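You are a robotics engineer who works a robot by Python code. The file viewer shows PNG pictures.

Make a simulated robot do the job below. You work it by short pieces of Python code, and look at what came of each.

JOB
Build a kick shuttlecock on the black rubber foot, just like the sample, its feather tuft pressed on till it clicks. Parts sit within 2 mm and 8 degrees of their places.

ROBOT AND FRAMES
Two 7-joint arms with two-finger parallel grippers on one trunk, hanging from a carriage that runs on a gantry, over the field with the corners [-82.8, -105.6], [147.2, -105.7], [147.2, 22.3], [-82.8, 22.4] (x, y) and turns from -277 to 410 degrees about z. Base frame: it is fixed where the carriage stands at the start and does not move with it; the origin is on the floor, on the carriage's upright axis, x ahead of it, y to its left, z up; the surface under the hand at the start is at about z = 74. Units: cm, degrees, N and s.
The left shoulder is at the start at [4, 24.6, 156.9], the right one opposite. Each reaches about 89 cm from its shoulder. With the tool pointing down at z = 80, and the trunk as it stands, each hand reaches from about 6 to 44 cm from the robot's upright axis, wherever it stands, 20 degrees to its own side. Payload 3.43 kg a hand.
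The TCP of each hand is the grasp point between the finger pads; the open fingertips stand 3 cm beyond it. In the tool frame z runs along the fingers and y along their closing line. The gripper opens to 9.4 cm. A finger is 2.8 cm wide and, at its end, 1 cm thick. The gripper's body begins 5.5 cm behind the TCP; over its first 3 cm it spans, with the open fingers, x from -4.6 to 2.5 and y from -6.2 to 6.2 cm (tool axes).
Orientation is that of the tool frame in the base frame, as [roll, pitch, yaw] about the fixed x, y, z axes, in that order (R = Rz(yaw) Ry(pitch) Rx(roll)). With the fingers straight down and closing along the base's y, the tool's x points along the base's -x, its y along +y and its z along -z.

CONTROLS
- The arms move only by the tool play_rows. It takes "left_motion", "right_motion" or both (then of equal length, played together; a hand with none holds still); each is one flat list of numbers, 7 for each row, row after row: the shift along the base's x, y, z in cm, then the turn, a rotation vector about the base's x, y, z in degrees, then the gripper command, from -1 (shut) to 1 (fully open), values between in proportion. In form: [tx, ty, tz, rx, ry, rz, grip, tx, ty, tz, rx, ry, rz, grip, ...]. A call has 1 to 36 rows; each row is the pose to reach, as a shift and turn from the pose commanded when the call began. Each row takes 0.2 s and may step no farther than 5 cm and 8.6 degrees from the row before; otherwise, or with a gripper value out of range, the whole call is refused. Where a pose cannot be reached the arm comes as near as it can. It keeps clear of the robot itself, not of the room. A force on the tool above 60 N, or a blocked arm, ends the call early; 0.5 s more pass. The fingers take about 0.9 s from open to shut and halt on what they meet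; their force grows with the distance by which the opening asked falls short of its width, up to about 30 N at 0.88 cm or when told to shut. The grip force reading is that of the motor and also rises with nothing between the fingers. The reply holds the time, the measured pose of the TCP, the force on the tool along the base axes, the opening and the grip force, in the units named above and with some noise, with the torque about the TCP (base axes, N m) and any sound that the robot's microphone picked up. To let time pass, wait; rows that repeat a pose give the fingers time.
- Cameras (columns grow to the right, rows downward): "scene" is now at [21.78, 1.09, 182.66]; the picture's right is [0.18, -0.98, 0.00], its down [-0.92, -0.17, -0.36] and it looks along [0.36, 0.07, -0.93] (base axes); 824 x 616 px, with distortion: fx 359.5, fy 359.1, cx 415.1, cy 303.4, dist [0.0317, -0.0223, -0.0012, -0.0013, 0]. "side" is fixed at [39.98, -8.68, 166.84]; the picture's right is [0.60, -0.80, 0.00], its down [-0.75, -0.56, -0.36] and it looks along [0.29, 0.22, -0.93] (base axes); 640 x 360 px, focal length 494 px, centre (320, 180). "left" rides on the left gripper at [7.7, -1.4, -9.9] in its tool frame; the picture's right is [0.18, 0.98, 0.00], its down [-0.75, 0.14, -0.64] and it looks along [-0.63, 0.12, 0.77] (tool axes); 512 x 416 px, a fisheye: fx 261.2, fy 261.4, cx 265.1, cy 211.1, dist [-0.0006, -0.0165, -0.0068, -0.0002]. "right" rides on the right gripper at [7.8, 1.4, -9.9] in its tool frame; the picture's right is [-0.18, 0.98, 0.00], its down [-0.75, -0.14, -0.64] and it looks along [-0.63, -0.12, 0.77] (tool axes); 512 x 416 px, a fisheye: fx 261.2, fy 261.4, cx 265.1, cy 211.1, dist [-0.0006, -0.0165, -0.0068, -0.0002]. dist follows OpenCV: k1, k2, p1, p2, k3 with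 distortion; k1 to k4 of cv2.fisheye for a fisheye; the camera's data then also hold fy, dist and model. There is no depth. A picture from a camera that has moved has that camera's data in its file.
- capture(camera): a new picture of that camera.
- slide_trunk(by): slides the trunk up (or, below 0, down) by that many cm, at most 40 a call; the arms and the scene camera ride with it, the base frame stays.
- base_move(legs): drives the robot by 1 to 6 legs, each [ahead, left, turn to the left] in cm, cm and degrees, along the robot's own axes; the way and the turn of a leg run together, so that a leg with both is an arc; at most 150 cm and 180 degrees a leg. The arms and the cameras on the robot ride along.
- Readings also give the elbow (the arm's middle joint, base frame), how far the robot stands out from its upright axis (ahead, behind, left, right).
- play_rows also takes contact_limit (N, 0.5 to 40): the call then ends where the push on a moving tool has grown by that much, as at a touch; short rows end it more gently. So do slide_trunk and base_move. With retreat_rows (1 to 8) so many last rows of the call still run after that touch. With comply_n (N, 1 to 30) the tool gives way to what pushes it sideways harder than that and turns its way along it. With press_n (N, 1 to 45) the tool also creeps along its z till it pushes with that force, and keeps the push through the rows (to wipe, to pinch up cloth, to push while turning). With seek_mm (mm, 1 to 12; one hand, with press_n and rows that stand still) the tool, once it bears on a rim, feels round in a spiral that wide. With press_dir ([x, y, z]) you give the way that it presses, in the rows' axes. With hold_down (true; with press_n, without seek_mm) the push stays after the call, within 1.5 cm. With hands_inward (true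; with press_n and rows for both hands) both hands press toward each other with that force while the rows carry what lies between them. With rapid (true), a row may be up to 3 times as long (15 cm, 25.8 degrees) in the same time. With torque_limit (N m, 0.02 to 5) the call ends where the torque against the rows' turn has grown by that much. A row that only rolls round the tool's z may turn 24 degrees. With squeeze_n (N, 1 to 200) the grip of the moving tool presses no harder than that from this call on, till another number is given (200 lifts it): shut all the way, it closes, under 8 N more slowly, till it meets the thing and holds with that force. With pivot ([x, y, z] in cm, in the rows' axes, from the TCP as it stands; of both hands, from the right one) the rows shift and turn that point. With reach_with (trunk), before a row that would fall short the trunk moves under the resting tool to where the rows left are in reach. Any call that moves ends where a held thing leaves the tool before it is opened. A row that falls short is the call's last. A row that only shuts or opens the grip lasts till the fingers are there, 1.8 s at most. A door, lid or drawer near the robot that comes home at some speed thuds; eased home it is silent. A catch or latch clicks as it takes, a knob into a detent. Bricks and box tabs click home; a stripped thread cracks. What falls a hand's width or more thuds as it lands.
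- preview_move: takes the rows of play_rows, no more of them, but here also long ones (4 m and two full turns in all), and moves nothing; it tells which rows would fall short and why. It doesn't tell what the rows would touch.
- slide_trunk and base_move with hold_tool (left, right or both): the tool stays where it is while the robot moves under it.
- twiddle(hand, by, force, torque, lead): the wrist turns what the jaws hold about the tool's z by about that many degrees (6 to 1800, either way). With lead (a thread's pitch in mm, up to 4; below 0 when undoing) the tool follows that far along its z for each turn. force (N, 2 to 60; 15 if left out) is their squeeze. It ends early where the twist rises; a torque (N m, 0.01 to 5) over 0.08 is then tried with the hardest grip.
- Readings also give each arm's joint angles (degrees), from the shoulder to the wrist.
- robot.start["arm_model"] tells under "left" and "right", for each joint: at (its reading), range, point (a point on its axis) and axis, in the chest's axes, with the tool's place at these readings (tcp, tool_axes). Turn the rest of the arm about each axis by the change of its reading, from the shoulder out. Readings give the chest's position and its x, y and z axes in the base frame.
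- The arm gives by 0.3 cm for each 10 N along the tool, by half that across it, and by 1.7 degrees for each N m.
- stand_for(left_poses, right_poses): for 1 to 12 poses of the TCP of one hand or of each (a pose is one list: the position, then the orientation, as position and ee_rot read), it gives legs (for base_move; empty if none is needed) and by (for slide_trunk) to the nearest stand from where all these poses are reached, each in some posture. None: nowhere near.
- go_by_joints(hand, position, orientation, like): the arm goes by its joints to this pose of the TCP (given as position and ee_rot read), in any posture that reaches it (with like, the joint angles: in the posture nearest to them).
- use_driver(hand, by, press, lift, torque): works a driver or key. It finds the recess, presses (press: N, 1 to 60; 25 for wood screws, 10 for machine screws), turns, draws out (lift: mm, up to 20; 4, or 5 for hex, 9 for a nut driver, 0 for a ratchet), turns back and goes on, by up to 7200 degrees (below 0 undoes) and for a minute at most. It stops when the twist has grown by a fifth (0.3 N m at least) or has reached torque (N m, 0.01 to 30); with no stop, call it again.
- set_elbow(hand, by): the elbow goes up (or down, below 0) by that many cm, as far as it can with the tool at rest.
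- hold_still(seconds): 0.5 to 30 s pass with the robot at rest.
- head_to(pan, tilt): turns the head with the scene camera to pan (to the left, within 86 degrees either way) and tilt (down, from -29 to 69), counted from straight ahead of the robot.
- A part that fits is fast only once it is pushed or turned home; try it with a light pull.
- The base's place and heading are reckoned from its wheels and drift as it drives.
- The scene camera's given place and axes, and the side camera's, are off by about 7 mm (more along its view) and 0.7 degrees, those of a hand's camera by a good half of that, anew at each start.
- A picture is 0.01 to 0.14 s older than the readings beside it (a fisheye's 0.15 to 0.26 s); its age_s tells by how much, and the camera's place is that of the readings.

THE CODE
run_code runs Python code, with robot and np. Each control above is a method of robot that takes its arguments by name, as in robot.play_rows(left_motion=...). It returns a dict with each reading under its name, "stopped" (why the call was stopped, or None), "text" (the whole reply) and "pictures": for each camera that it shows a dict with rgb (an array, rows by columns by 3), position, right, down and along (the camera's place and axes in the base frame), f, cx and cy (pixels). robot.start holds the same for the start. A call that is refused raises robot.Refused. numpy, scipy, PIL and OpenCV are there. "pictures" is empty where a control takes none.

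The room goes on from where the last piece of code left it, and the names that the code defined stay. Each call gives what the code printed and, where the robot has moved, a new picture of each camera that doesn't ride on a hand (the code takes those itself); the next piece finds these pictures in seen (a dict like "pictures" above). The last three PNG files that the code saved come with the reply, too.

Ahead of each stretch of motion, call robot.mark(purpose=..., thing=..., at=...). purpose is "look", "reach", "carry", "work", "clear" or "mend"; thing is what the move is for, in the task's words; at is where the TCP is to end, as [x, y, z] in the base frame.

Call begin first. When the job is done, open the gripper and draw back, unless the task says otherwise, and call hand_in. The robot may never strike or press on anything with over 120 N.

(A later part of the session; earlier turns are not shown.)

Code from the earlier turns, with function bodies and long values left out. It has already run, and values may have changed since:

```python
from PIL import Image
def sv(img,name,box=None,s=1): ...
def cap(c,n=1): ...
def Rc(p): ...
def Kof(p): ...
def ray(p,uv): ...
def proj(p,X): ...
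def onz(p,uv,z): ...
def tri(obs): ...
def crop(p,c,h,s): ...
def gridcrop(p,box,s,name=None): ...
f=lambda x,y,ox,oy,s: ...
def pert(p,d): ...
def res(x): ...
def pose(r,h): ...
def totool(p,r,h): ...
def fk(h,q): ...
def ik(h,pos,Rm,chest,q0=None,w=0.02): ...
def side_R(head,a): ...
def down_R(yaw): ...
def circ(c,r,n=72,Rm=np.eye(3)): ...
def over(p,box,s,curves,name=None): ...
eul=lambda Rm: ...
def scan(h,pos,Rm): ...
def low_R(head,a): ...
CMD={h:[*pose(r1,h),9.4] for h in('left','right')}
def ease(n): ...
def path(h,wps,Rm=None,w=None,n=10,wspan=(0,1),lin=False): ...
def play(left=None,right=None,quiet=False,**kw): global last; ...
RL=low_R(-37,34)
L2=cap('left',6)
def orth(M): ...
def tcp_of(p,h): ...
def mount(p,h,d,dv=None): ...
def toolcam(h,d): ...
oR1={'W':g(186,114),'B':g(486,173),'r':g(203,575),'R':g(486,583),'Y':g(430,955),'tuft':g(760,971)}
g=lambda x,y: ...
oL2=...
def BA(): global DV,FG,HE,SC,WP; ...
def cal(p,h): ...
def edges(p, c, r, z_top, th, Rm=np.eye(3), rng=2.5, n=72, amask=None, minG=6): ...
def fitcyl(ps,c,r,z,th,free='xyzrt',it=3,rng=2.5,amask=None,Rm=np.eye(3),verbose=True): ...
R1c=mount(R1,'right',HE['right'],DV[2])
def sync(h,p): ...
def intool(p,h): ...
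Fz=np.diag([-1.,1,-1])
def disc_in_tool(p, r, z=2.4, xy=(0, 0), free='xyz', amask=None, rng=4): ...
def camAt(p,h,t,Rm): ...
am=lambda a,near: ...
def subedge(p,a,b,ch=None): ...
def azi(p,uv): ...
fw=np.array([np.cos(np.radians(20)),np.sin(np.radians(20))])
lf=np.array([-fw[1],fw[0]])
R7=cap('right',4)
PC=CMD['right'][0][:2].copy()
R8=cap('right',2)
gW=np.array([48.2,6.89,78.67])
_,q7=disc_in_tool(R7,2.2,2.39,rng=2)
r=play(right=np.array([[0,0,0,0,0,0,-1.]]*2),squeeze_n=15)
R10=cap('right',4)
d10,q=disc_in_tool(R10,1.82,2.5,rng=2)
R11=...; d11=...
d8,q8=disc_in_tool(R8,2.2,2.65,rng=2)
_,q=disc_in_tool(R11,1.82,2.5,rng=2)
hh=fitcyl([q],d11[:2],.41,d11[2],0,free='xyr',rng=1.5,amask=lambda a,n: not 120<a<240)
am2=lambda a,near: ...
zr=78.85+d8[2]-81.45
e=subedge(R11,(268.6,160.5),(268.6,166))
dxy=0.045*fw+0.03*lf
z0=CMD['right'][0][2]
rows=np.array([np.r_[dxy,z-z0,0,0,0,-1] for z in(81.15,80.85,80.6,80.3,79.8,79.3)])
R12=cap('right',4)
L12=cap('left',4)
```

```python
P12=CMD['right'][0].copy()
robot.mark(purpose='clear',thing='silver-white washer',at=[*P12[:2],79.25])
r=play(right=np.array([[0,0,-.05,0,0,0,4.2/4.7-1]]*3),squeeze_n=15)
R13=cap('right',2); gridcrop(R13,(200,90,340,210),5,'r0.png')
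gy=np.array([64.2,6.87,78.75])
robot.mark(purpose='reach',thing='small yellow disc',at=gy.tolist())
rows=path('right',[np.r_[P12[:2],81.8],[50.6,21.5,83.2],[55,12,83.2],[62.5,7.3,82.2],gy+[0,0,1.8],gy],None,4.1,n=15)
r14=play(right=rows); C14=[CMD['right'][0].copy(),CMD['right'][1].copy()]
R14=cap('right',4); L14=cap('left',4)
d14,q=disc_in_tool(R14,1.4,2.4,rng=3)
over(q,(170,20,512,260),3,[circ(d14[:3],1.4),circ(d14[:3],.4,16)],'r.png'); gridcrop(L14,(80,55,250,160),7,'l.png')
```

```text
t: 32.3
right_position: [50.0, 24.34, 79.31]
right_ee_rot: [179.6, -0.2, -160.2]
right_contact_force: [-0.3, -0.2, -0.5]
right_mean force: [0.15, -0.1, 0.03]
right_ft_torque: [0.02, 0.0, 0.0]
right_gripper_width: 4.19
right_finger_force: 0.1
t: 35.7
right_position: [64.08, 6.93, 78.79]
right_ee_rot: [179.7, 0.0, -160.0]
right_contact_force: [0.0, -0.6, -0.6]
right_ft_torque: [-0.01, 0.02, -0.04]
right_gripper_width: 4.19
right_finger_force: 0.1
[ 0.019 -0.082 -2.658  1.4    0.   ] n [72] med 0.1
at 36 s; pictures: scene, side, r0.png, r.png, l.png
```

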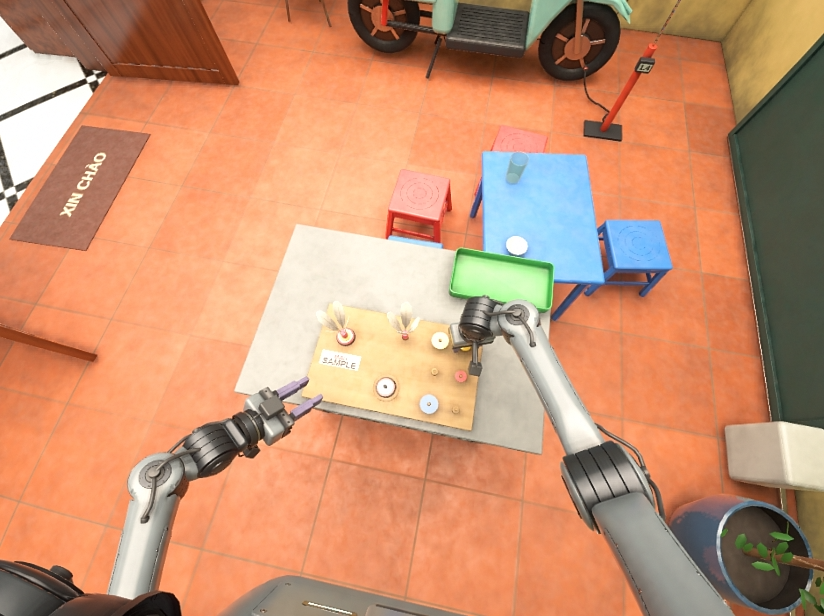

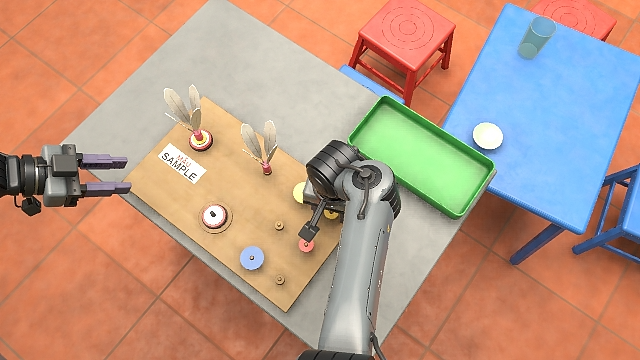

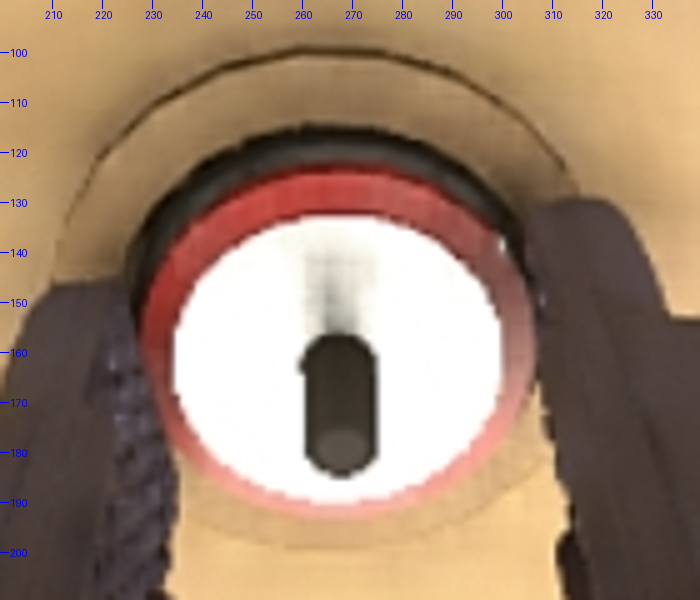

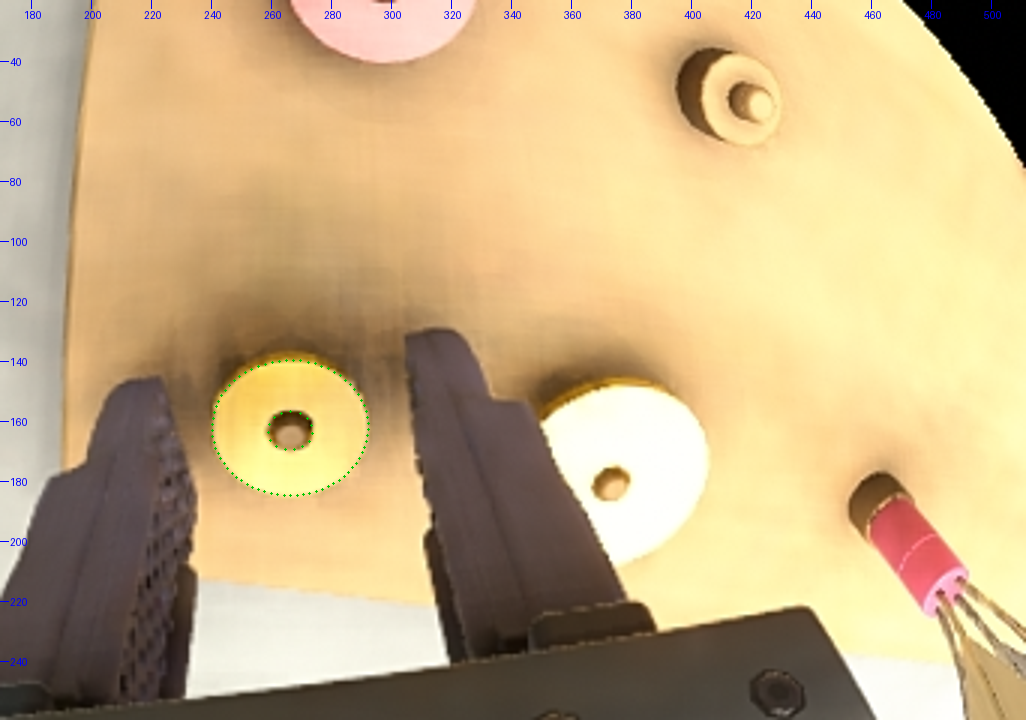

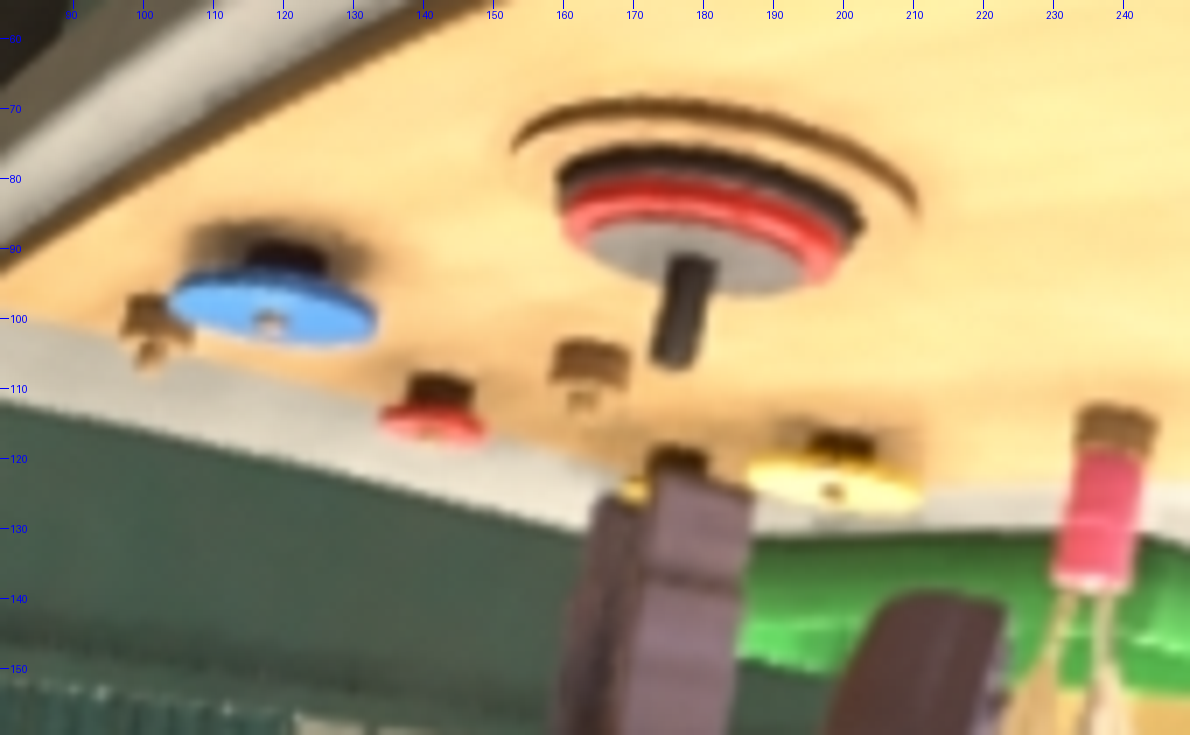

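```python
R14c=camAt(R14,'right',*C14)
fitcyl([R14c],[64.2,13.35],2.2,76.33,0,free='xyz',amask=lambda a,n: a<200 or a>340,rng=3)
fitcyl([R14c],[64.2,6.87],1.4,76.33,0,free='xyr',rng=3)
gridcrop(R14,(440,165,512,245),12,'t.png')
dd=CMD['right'][1]@Fz@np.array([-0.04,-0.07,-0.15])
robot.mark(purpose='reach',thing='small yellow disc',at=(CMD['right'][0]+dd).tolist())
r=play(right=np.array([[*dd,0,0,0,3.8/4.7-1],[*dd,0,0,0,-1.],[*dd,0,0,0,-1.]]),squeeze_n=15)
R15=cap('right',4); d15,q=disc_in_tool(R15,1.385,2.4,rng=2)
over(q,(210,110,330,210),6,[circ(d15[:3],1.385),circ(d15[:3],.4,16)],'r0.png')
if 2.2<r['right_gripper_width']<3.0 and np.hypot(*d15[:2])<.25:
    p0=CMD['right'][0].copy(); off=(CMD['right'][1]@Fz@np.r_[d15[:2],0])[:2]; PC2=P12[:2]+0.07*fw; hov=np.r_[PC2-off,81.3]
    robot.mark(purpose='carry',thing='small yellow disc',at=[*hov[:2],79.4])
    rows=path('right',[p0+[0,0,1.5],[62,7.5,82],[54.5,12,82.8],[50.5,22,82.6],hov],None,0,n=15)
    r16=play(right=rows); C16=[CMD['right'][0].copy(),CMD['right'][1].copy()]
    R16=cap('right',8); L16=cap('left',4)
    d16,q=disc_in_tool(R16,1.385,2.4,rng=2)
    over(q,(200,80,340,210),7,[circ(d16[:3],1.385),circ(d16[:3],.4,16)],'r.png')
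```

```text
[64.221 13.287 76.101  2.2    0.   ] n [34] med 0.1
[64.11   6.786 76.33   1.373  0.   ] n [72] med 0.1
t: 36.9
right_position: [64.22, 6.77, 78.74]
right_ee_rot: [179.7, 0.0, -160.0]
right_contact_force: [0.2, -0.1, -0.2]
right_mean force: [-0.21, 0.09, -0.19]
right_ft_torque: [0.0, -0.01, 0.02]
right_gripper_width: 2.54
right_finger_force: 14.9
[-0.033  0.023 -2.206  1.385  0.   ] n [53] med 0.11
t: 40.7
right_position: [50.23, 24.45, 81.32]
right_ee_rot: [179.7, 0.0, -160.0]
right_contact_force: [-0.6, 0.1, -0.3]
right_ft_torque: [0.01, -0.04, -0.01]
right_gripper_width: 2.54
right_finger_force: 15.0
[-0.346  0.08  -1.776  1.385  0.   ] n [47] med 0.31
at 41 s; pictures: scene, side, t.png, r0.png, r.png
```

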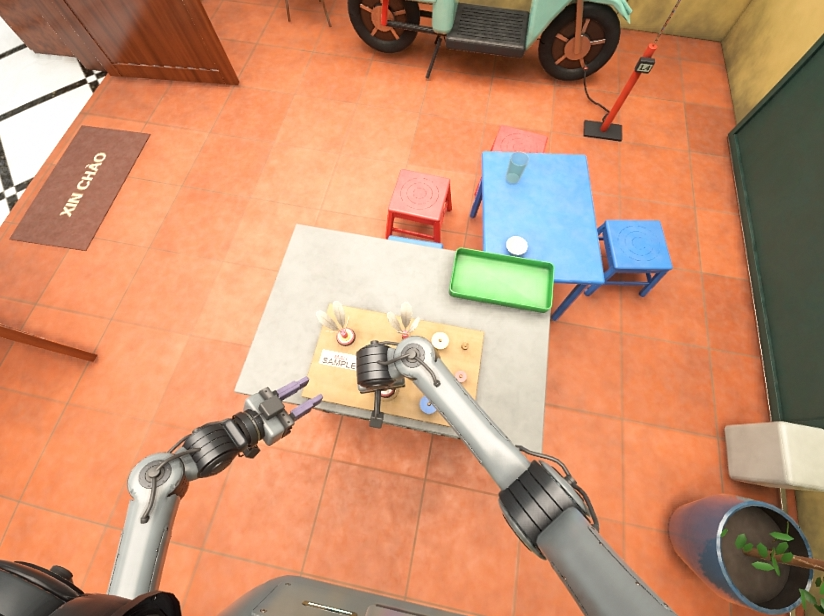

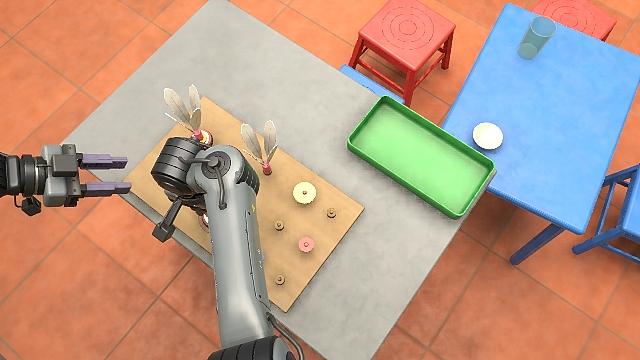

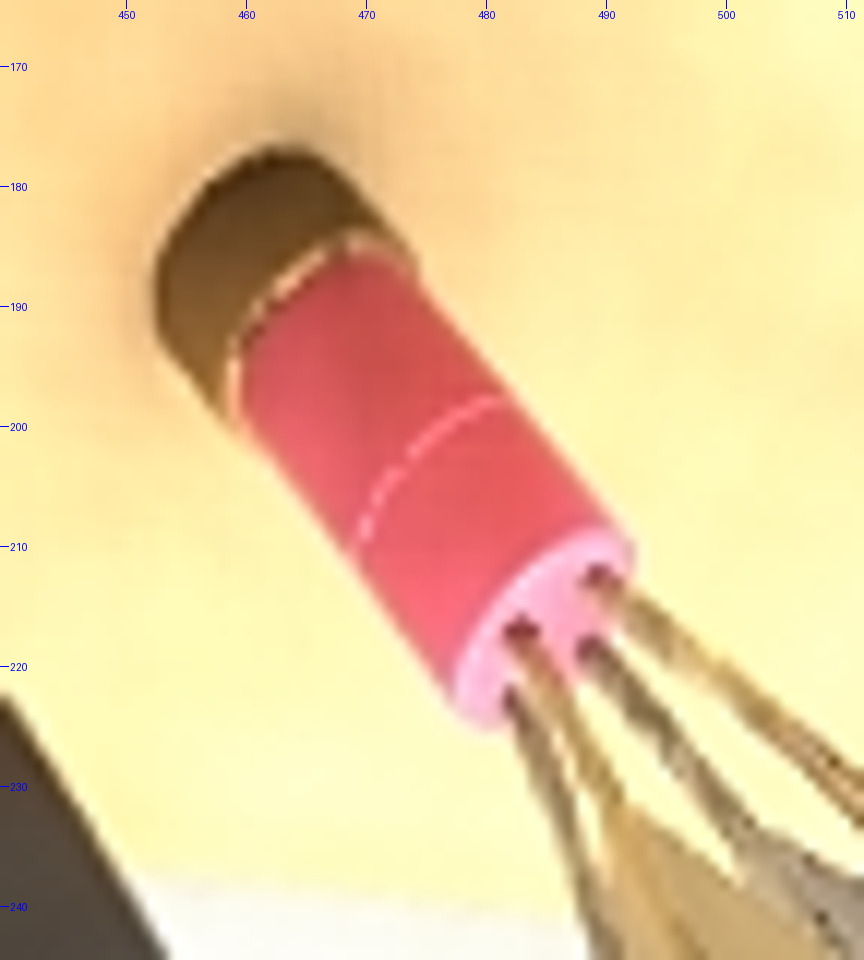

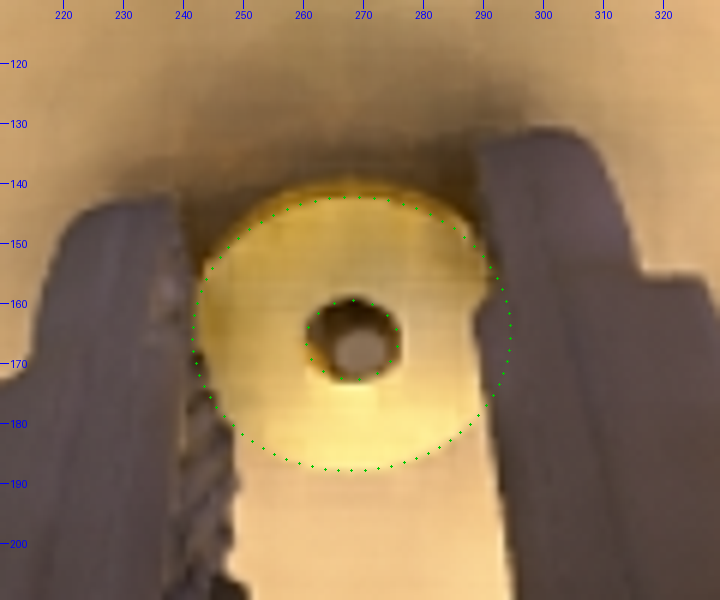

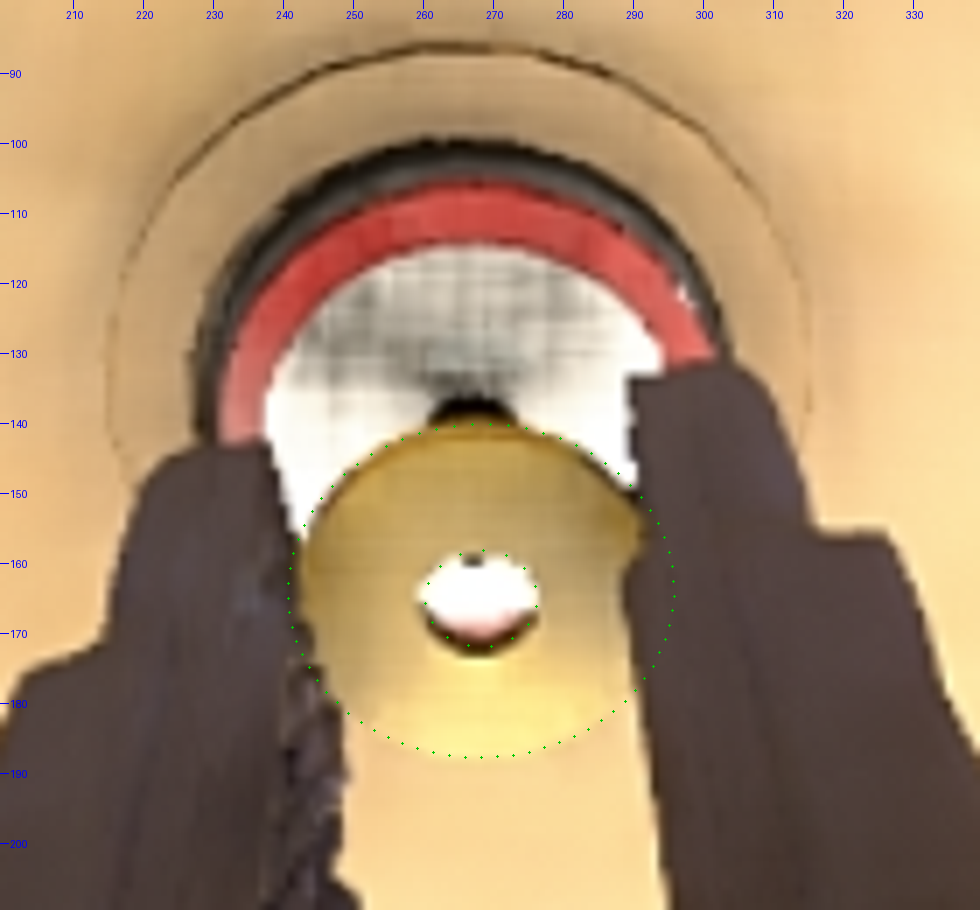

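```python
da,q15=disc_in_tool(R15,1.4,2.4,rng=2)
db,_=disc_in_tool(R15,1.39,2.33,free='xyr',rng=2)
hh=fitcyl([q15],db[:2],.41,db[2],0,free='xyr',rng=1.5)
_,q=disc_in_tool(R16,1.4,2.4,rng=2)
zr=76.2-81.3
x=fitcyl([q],[0,0],2.2,zr,0,free='xy',amask=am2,rng=2); x=fitcyl([q],[0,0],2.2,zr,0,free='xyz',amask=am2,rng=2)
x=fitcyl([q],[0,0],1.8,zr+.15,0,free='xy',amask=am2,rng=2); x=fitcyl([q],[0,0],1.8,zr+.15,0,free='xyr',amask=am2,rng=2)
print(onz(q,[(267,160.6)],-3.05), onz(q,[(267,136)],zr+.15))
print(CMD['right'][0],PC2)
```

```text
[ 0.043  0.011 -2.338  1.4    0.   ] n [53] med 0.11
[ 0.039  0.012 -2.33   1.399  0.   ] n [53] med 0.1
[ 0.052  0.022 -2.33   0.429  0.   ] n [71] med 0.1
[-0.27   0.067 -1.905  1.4    0.   ] n [47] med 0.26
[-0.171  0.015 -5.1    2.2    0.   ] n [31] med 0.2
[-0.185  0.018 -5.041  2.2    0.   ] n [31] med 0.11
[-0.142  0.001 -4.95   1.8    0.   ] n [31] med 0.1
[-0.127  0.001 -4.95   1.813  0.   ] n [31] med 0.09
[[ 0.082 -0.05  -3.05 ]] [[-0.558  0.084 -4.95 ]]
[50.211 24.499 81.3  ] [50.173 24.51 ]
at 41 s; pictures: none, as the robot has not moved
```

```python
dxy=-0.215*fw-0.005*lf; z0=CMD['right'][0][2]
robot.mark(purpose='carry',thing='small yellow disc',at=[*(CMD['right'][0][:2]+dxy),79.4])
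rows=np.array([np.r_[dxy,z-z0,0,0,0,-1] for z in(81.15,80.9,80.65,80.35,79.9,79.4)])
r17=play(right=rows,contact_limit=4)
R17=cap('right',4); L17=cap('left',4)
gridcrop(R17,(200,90,340,210),6,'r.png'); gridcrop(L17,(120,55,250,160),7,'l.png')
```

```text
t: 42.3
right_position: [49.92, 24.34, 79.43]
right_ee_rot: [179.7, 0.0, -160.0]
right_contact_force: [1.4, 0.8, 0.8]
right_ft_torque: [0.01, -0.03, 0.02]
right_gripper_width: 2.54
right_finger_force: 14.6
at 42 s; pictures: scene, side, r.png, l.png
```

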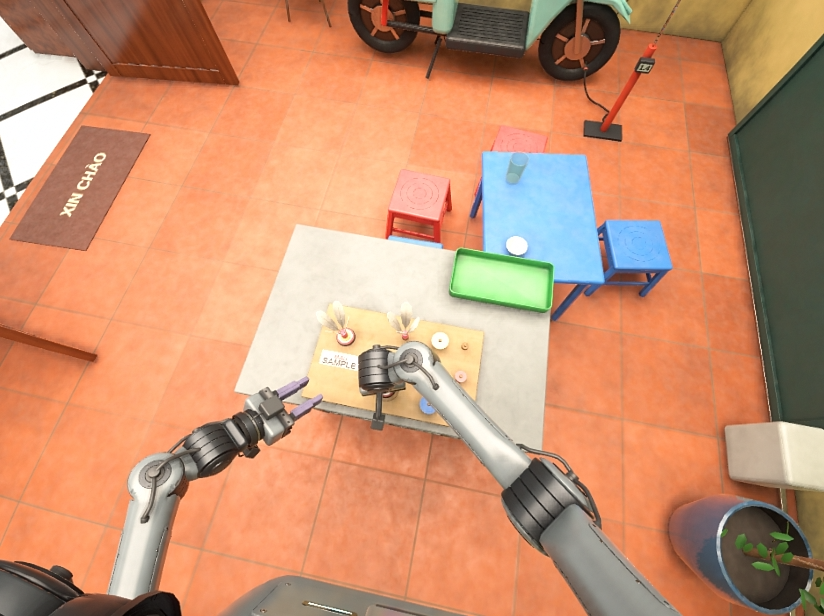

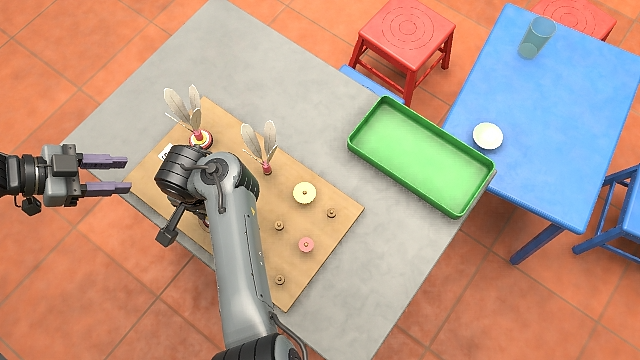

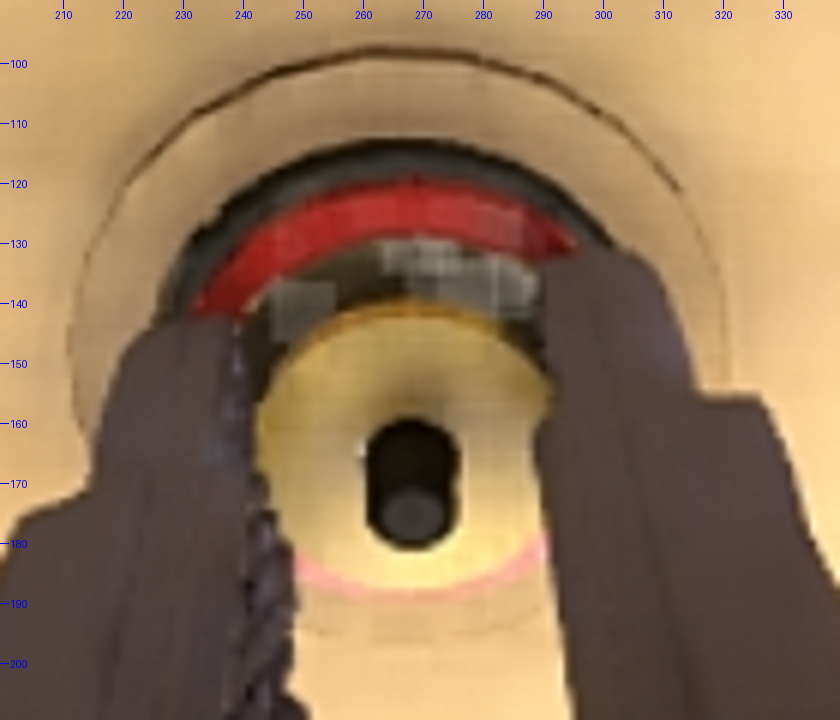

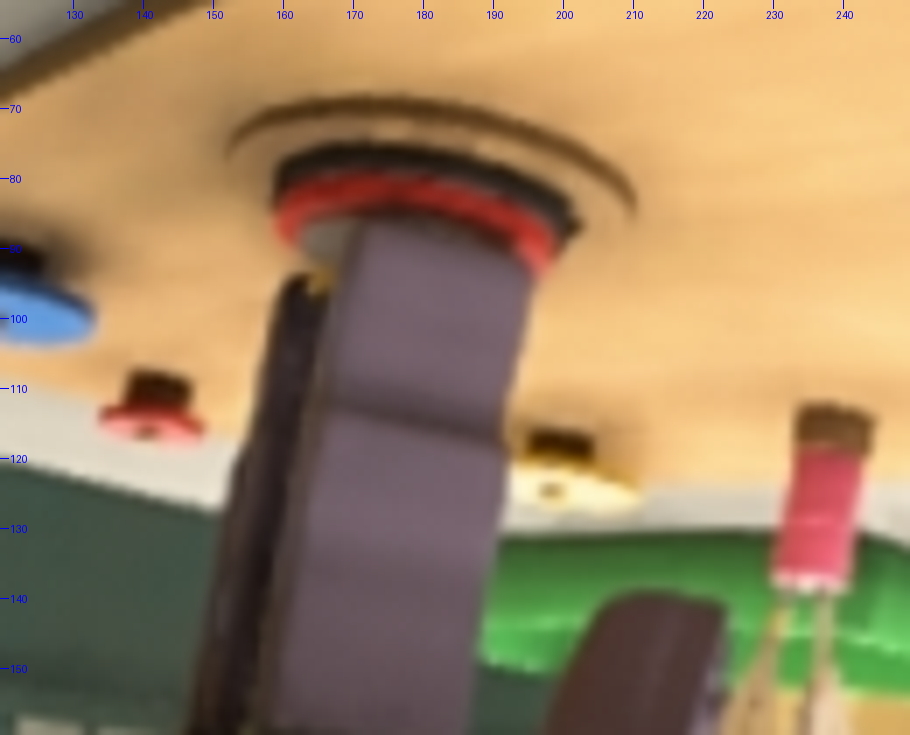

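```python
L2k=camAt(L2,'left',np.array([43.5,40.5,86.]),RL)
R1k=dict(R1c); R1k['position']=R1c['position']+[.03,.08,.19]
X,e=tri([(R14c,(484.9,216.7)),(L2k,oL2['tuft']),(R1k,oR1['tuft'])]); print('sleeve top',X,e)
xt=fitcyl([R14c],X[:2],.7,X[2],0,free='xyr',rng=1.5)
print('bottom',[ (z,np.linalg.norm(onz(R14c,[(463.2,189.6)],z)[0,:2]-xt[:2]).round(2)) for z in(75.7,75.8,75.9,76.0,76.1)])
TU=X.copy()
S=cap('side',4); Sc=pert(S,SC[:6]); Sc['position']=Sc['position']+[.03,.08,.19]
def seg(a,b,n=12): return np.linspace(a,b,n)
t,Rm=CMD['left'][0],CMD['left'][1]
cv=[t+seg([-4.6,-1.7,z],[-4.6,1.7,z],8)@Rm.T for z in(-5.5,-6.5,-7.5)]+[t+seg([-1.4,2,3],[-1.4,3,3],4)@Rm.T,t+seg([-1.4,-2,3],[-1.4,-3,3],4)@Rm.T]
a=over(Sc,(10,130,140,225),8,cv,'s.png')
# feather envelope as the left camera sees it
cv=[circ([TU[0],TU[1],z],r_,24) for z,r_ in[(78.7,.7),(82,1.5),(86,2.5),(92.5,3.5)]]
L2k['rgb']=L17['rgb']; over(L2k,(190,100,300,250),6,cv,'l.png')
over(Sc,(225,105,300,185),10,cv,'s2.png')
```

```text
sleeve top [63.678 22.239 78.645] [array([1.4, 2. ]), array([-0.1, -0.5]), array([-0.6, -0.4])]
[63.713 22.16  78.645  0.656  0.   ] n [47] med 0.23
bottom [(75.7, np.float64(0.61)), (75.8, np.float64(0.74)), (75.9, np.float64(0.88)), (76.0, np.float64(1.02)), (76.1, np.float64(1.15))]
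at 42 s; pictures: s.png, l.png, s2.png
```

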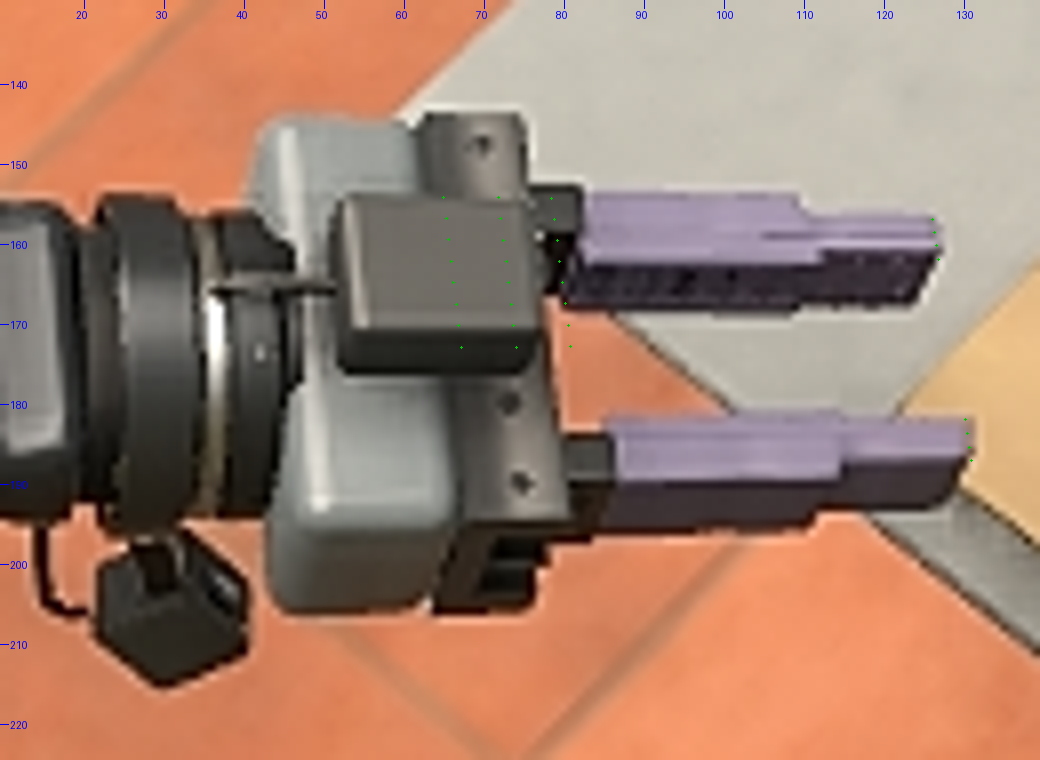

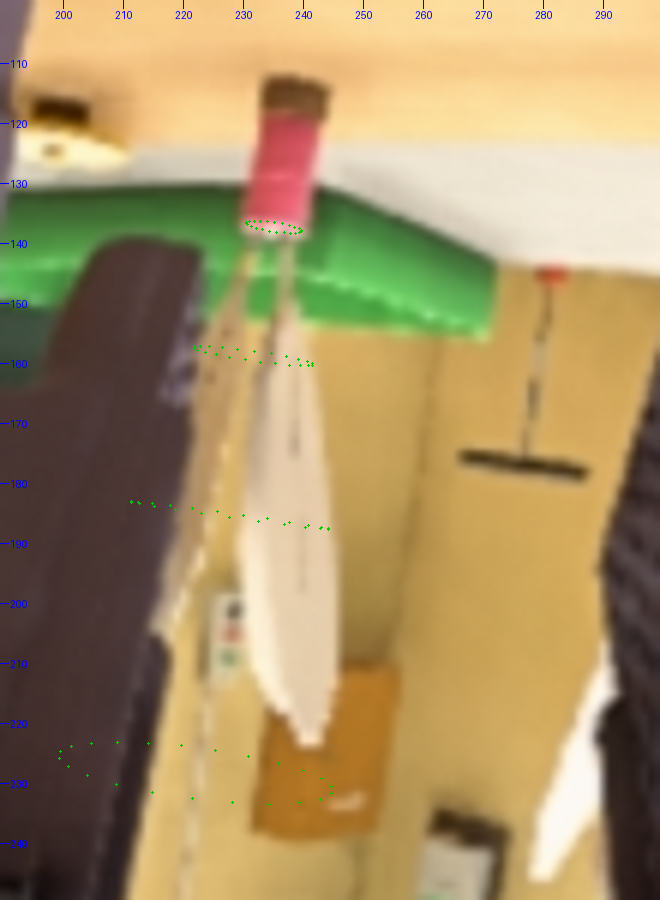

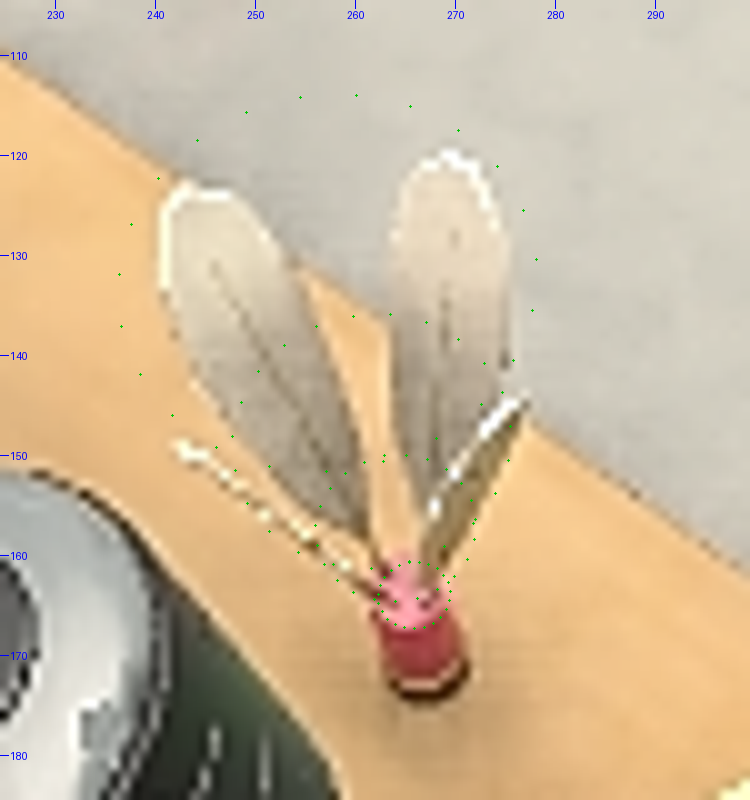

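```python
P17=CMD['right'][0].copy()
robot.mark(purpose='clear',thing='small yellow disc',at=[50.5,8.5,84])
r=play(right=np.array([[0,0,0,0,0,0,3.6/4.7-1]]*3),squeeze_n=15)
R18=cap('right',2); gridcrop(R18,(200,90,340,210),5,'r0.png')
G=np.array([63.66,22.3,78.05]); zt=RL[:,2]; pre=G-7.5*zt
robot.mark(purpose='reach',thing='feather tuft',at=pre.tolist())
rr_=path('right',[np.r_[P17[:2],81.8],[50.1,21.5,83.4],[50.5,8.5,84]],None,3.6,n=10); rr_=np.vstack([rr_]+[rr_[-1:]]*5)
ll_=path('left',[[50,32.9,84.8],pre],None,3.2,n=10); ll_=np.vstack([[[0,0,0,0,0,0,4/4.7-1]]*5,ll_])
print(robot.preview_move(left_motion=ll_.ravel().tolist(),right_motion=rr_.ravel().tolist())['text'])
r19=play(left=ll_,right=rr_)
C19={h:[CMD[h][0].copy(),CMD[h][1].copy()] for h in CMD}
R19=cap('right',6); L19=cap('left',6)
sv(R19['rgb'],'r.png',s=2); sv(L19['rgb'],'l.png',s=2)
```

```text
t: 43.5
right_position: [49.92, 24.33, 79.43]
right_ee_rot: [179.7, 0.0, -160.0]
right_contact_force: [0.2, -0.9, -1.0]
right_mean force: [0.2, 0.17, 0.09]
right_ft_torque: [-0.03, 0.02, -0.01]
right_gripper_width: 3.65
right_finger_force: 0.1
every row is in reach
t: 47.1
left_position: [58.75, 26.02, 82.11]
left_ee_rot: [-179.8, 55.9, 143.1]
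left_contact_force: [-0.9, 0.5, 0.4]
left_ft_torque: [0.0, 0.01, 0.03]
left_gripper_width: 3.22
left_finger_force: 0.1
right_position: [50.24, 8.39, 83.97]
right_ee_rot: [179.7, 0.0, -160.0]
right_contact_force: [0.5, 0.1, 0.0]
right_ft_torque: [0.01, 0.0, -0.01]
right_gripper_width: 3.65
right_finger_force: 0.0
at 47 s; pictures: scene, side, r0.png, r.png, l.png
```

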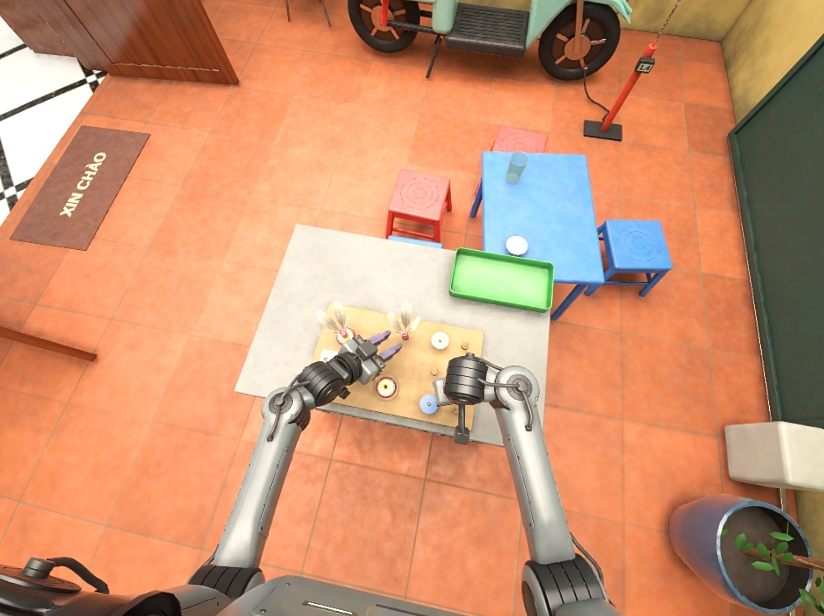

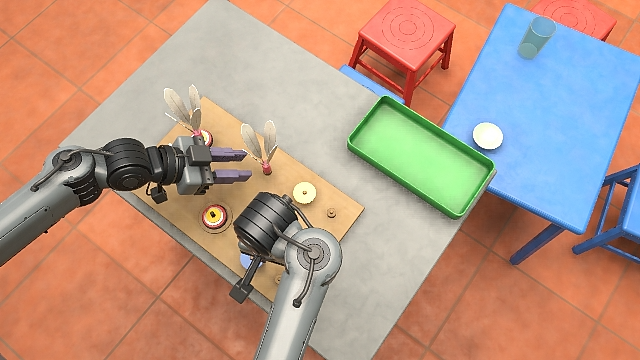

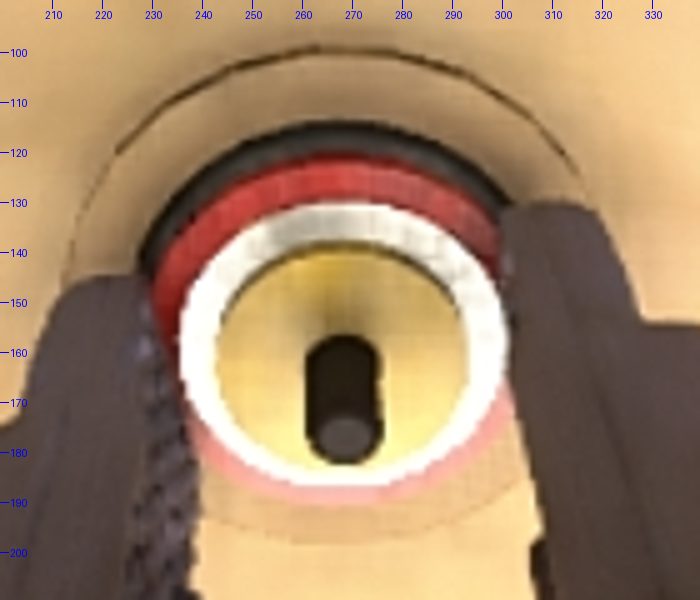

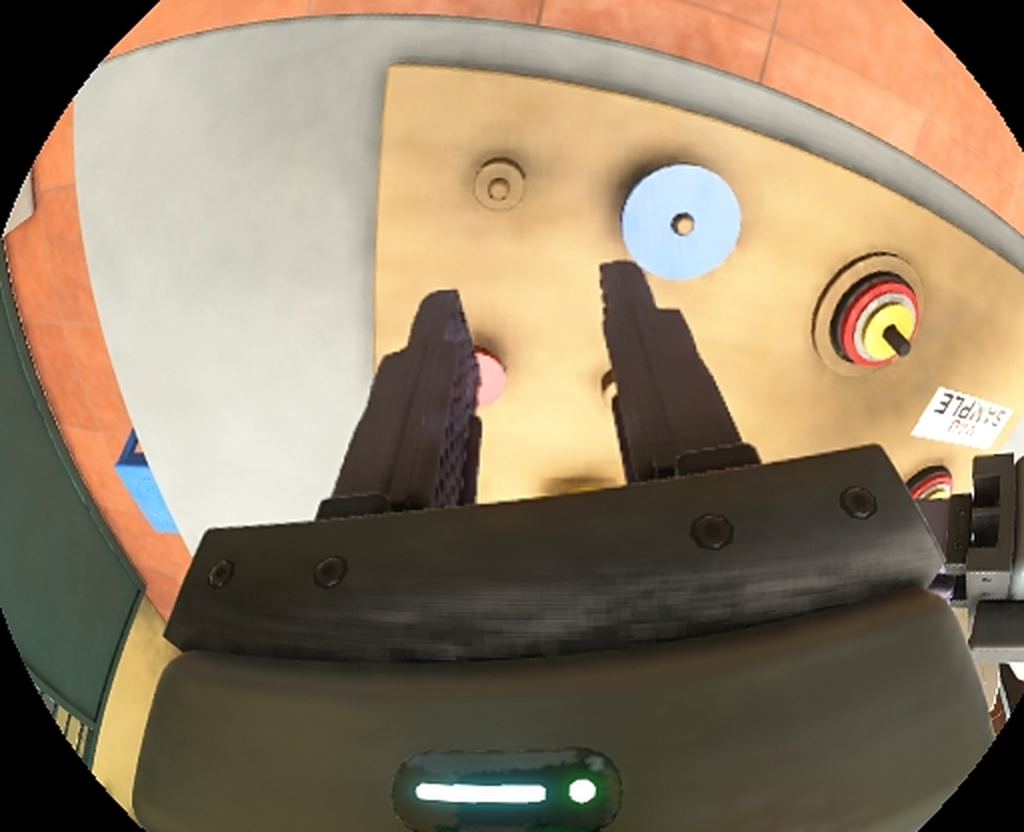

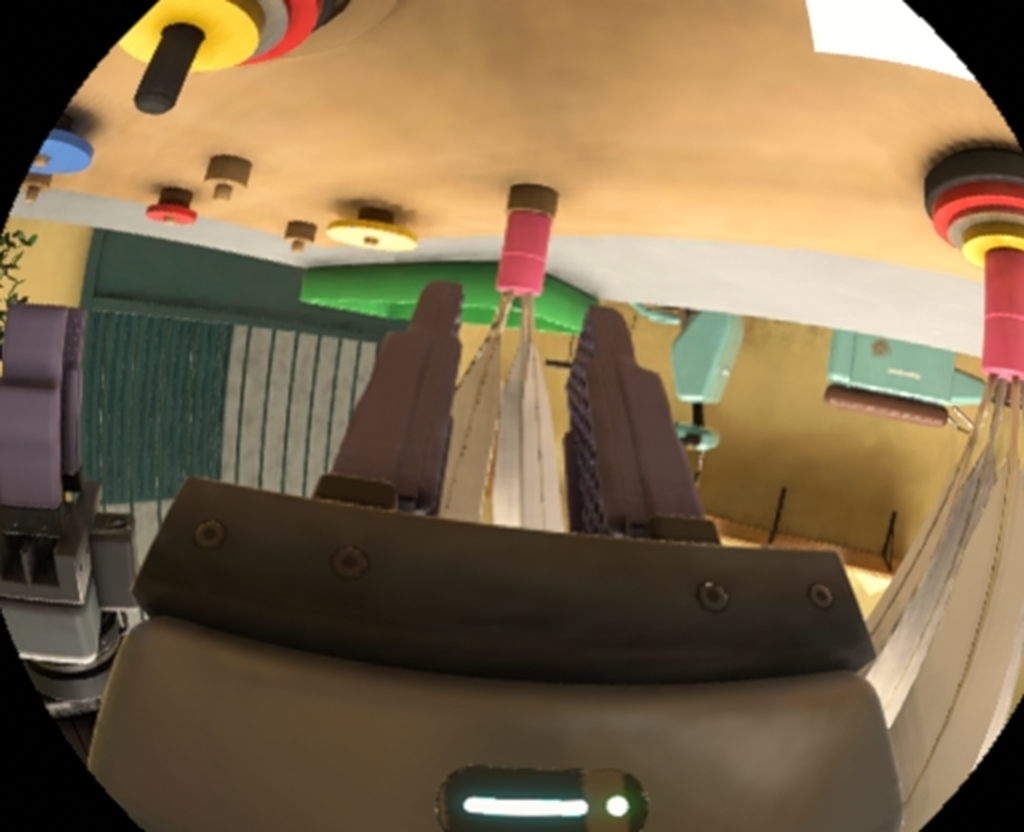

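```python
L19c=camAt(L19,'left',*C19['left'])
cv=[circ([G[0],G[1],z],.7,24) for z in(78.65,75.95)]
a=over(L19c,(235,85,295,160),12,cv); b=over(L19c,(55,0,135,75),12,[circ([50.1,24.45,78.15],.27,16),circ([50.1,24.45,76.65],1.4,36)])
Image.fromarray(np.hstack([np.array(a),np.array(b)])).save('l.png')
def axis_az(p,c,rad,zs,rng=4):
    # azimuths of the two silhouette edges of an upright cylinder
    out=[]
    v=np.array(c[:2])-p['position'][:2]; D=np.linalg.norm(v); v/=D; l=np.array([-v[1],v[0]])
    for z in zs:
        o=[]
        for sg in(1,-1):
            U=proj(p,[[*(np.array(c[:2])+sg*rad*l),z],[*(np.array(c[:2])+sg*(rad+.05)*l),z]]); n=U[1]-U[0]; n/=np.linalg.norm(n)
            o.append(azi(p,subedge(p,U[0]-rng*n,U[0]+rng*n)))
        out.append(o)
    out=np.array(out); az=out.mean(1); a0=np.degrees(np.arctan2(v[1],v[0]))
    print('D %.2f'%D,'left offset',(np.radians(az-a0)*D).round(3),'dia',(2*D*np.sin(np.radians(out[:,0]-out[:,1])/2)).round(3))
    return np.median(az)
a19=axis_az(L19c,G,.7,[76.2,76.6,77,77.8,78.2])
a2=axis_az(L2k,G,.7,[76.2,76.6,77,77.8,78.2],rng=3)
ap19=axis_az(L19c,[50.1,24.45],.35,[77,77.3,77.6])
ap2=axis_az(L2k,[50.1,24.45],.35,[77,77.3,77.6],rng=2.5)
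```

```text
D 18.25 left offset [0.039 0.041 0.05  0.014 0.045] dia [1.536 1.558 1.535 1.594 1.638]
D 39.08 left offset [-0.059 -0.03  -0.073 -0.02  -0.045] dia [1.504 1.491 1.477 1.617 1.739]
D 8.18 left offset [-0.074 -0.075 -0.076] dia [0.756 0.752 0.75 ]
D 28.06 left offset [-0.017 -0.03  -0.173] dia [0.752 1.001 0.708]
at 47 s; pictures: l.png
```

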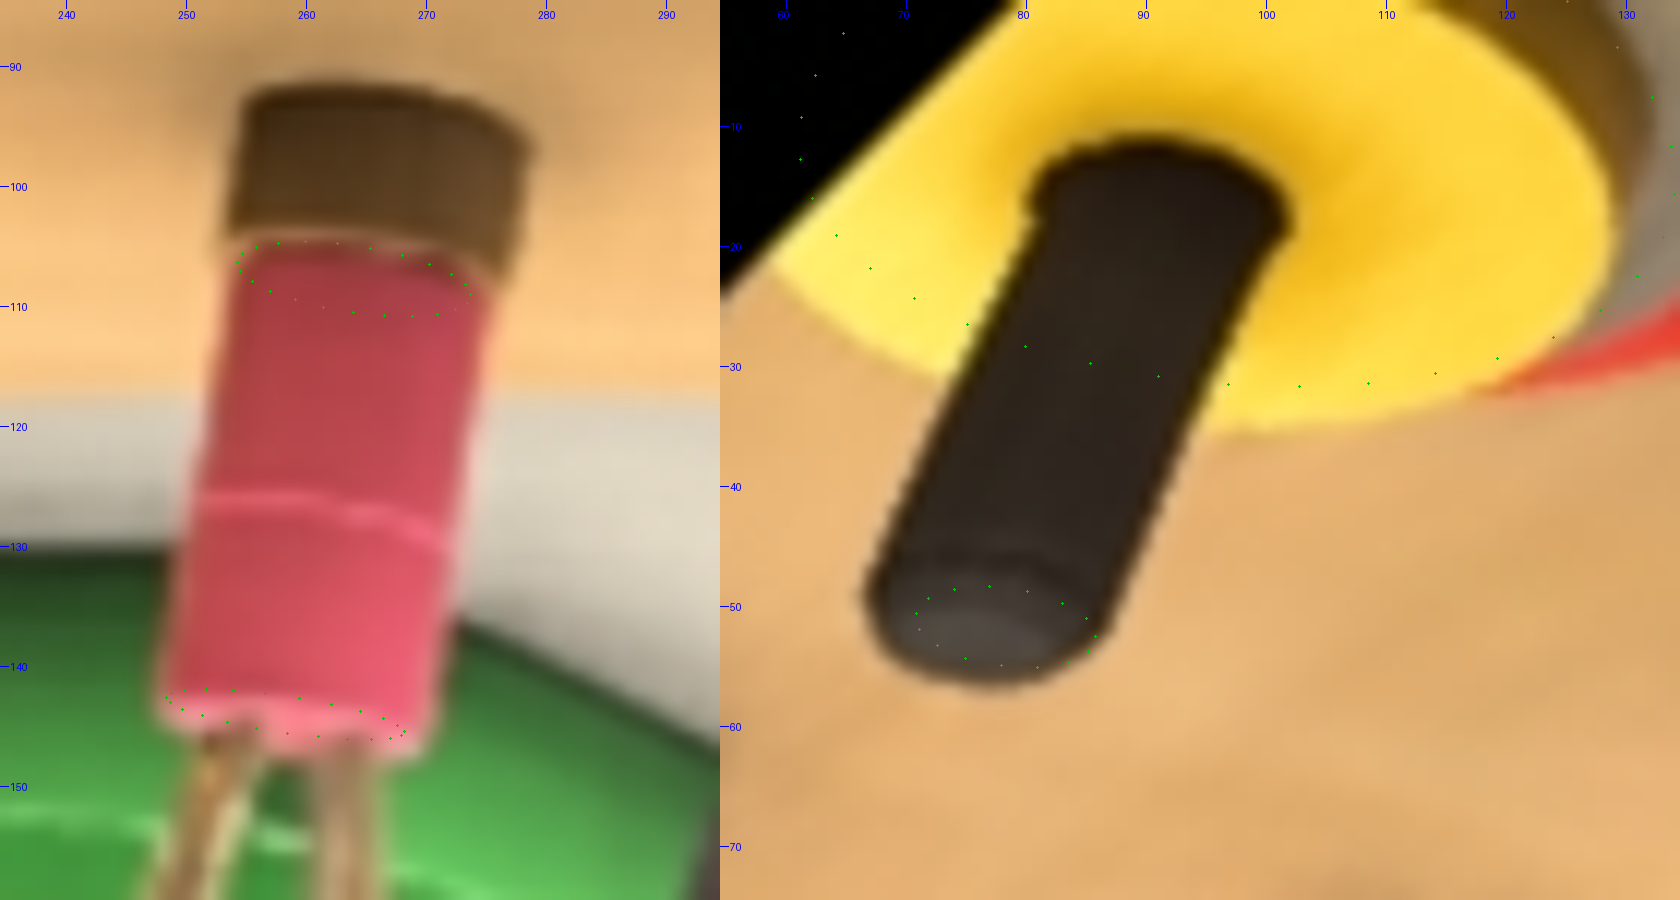

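```python
G=np.array([63.68,22.33,78.1]); gT=G-2.1*zt
robot.mark(purpose='reach',thing='feather tuft',at=gT.tolist())
r20=play(left=path('left',[gT],None,3.2,n=6))
C20=[CMD['left'][0].copy(),CMD['left'][1].copy()]
L20=cap('left',6); L20c=camAt(L20,'left',*C20)
a20=axis_az(L20c,G,.75,[76.2,76.6,77,77.8,78.2])
cv=[circ([G[0],G[1],z],.75,24) for z in(78.7,76.0)]
over(L20c,(205,100,325,230),8,cv,'l.png')
gridcrop(cap('side',3),(170,100,310,210),7,'s.png')
```

```text
t: 48.7
left_position: [62.46, 23.37, 79.03]
left_ee_rot: [-179.8, 56.1, 143.1]
left_contact_force: [-0.8, -0.3, -0.2]
left_ft_torque: [0.04, -0.02, 0.02]
left_gripper_width: 3.22
left_finger_force: 0.0
D 13.78 left offset [-0.055 -0.038 -0.063 -0.057 -0.058] dia [1.551 1.496 1.46  1.525 1.549]
at 49 s; pictures: scene, side, l.png, s.png
```

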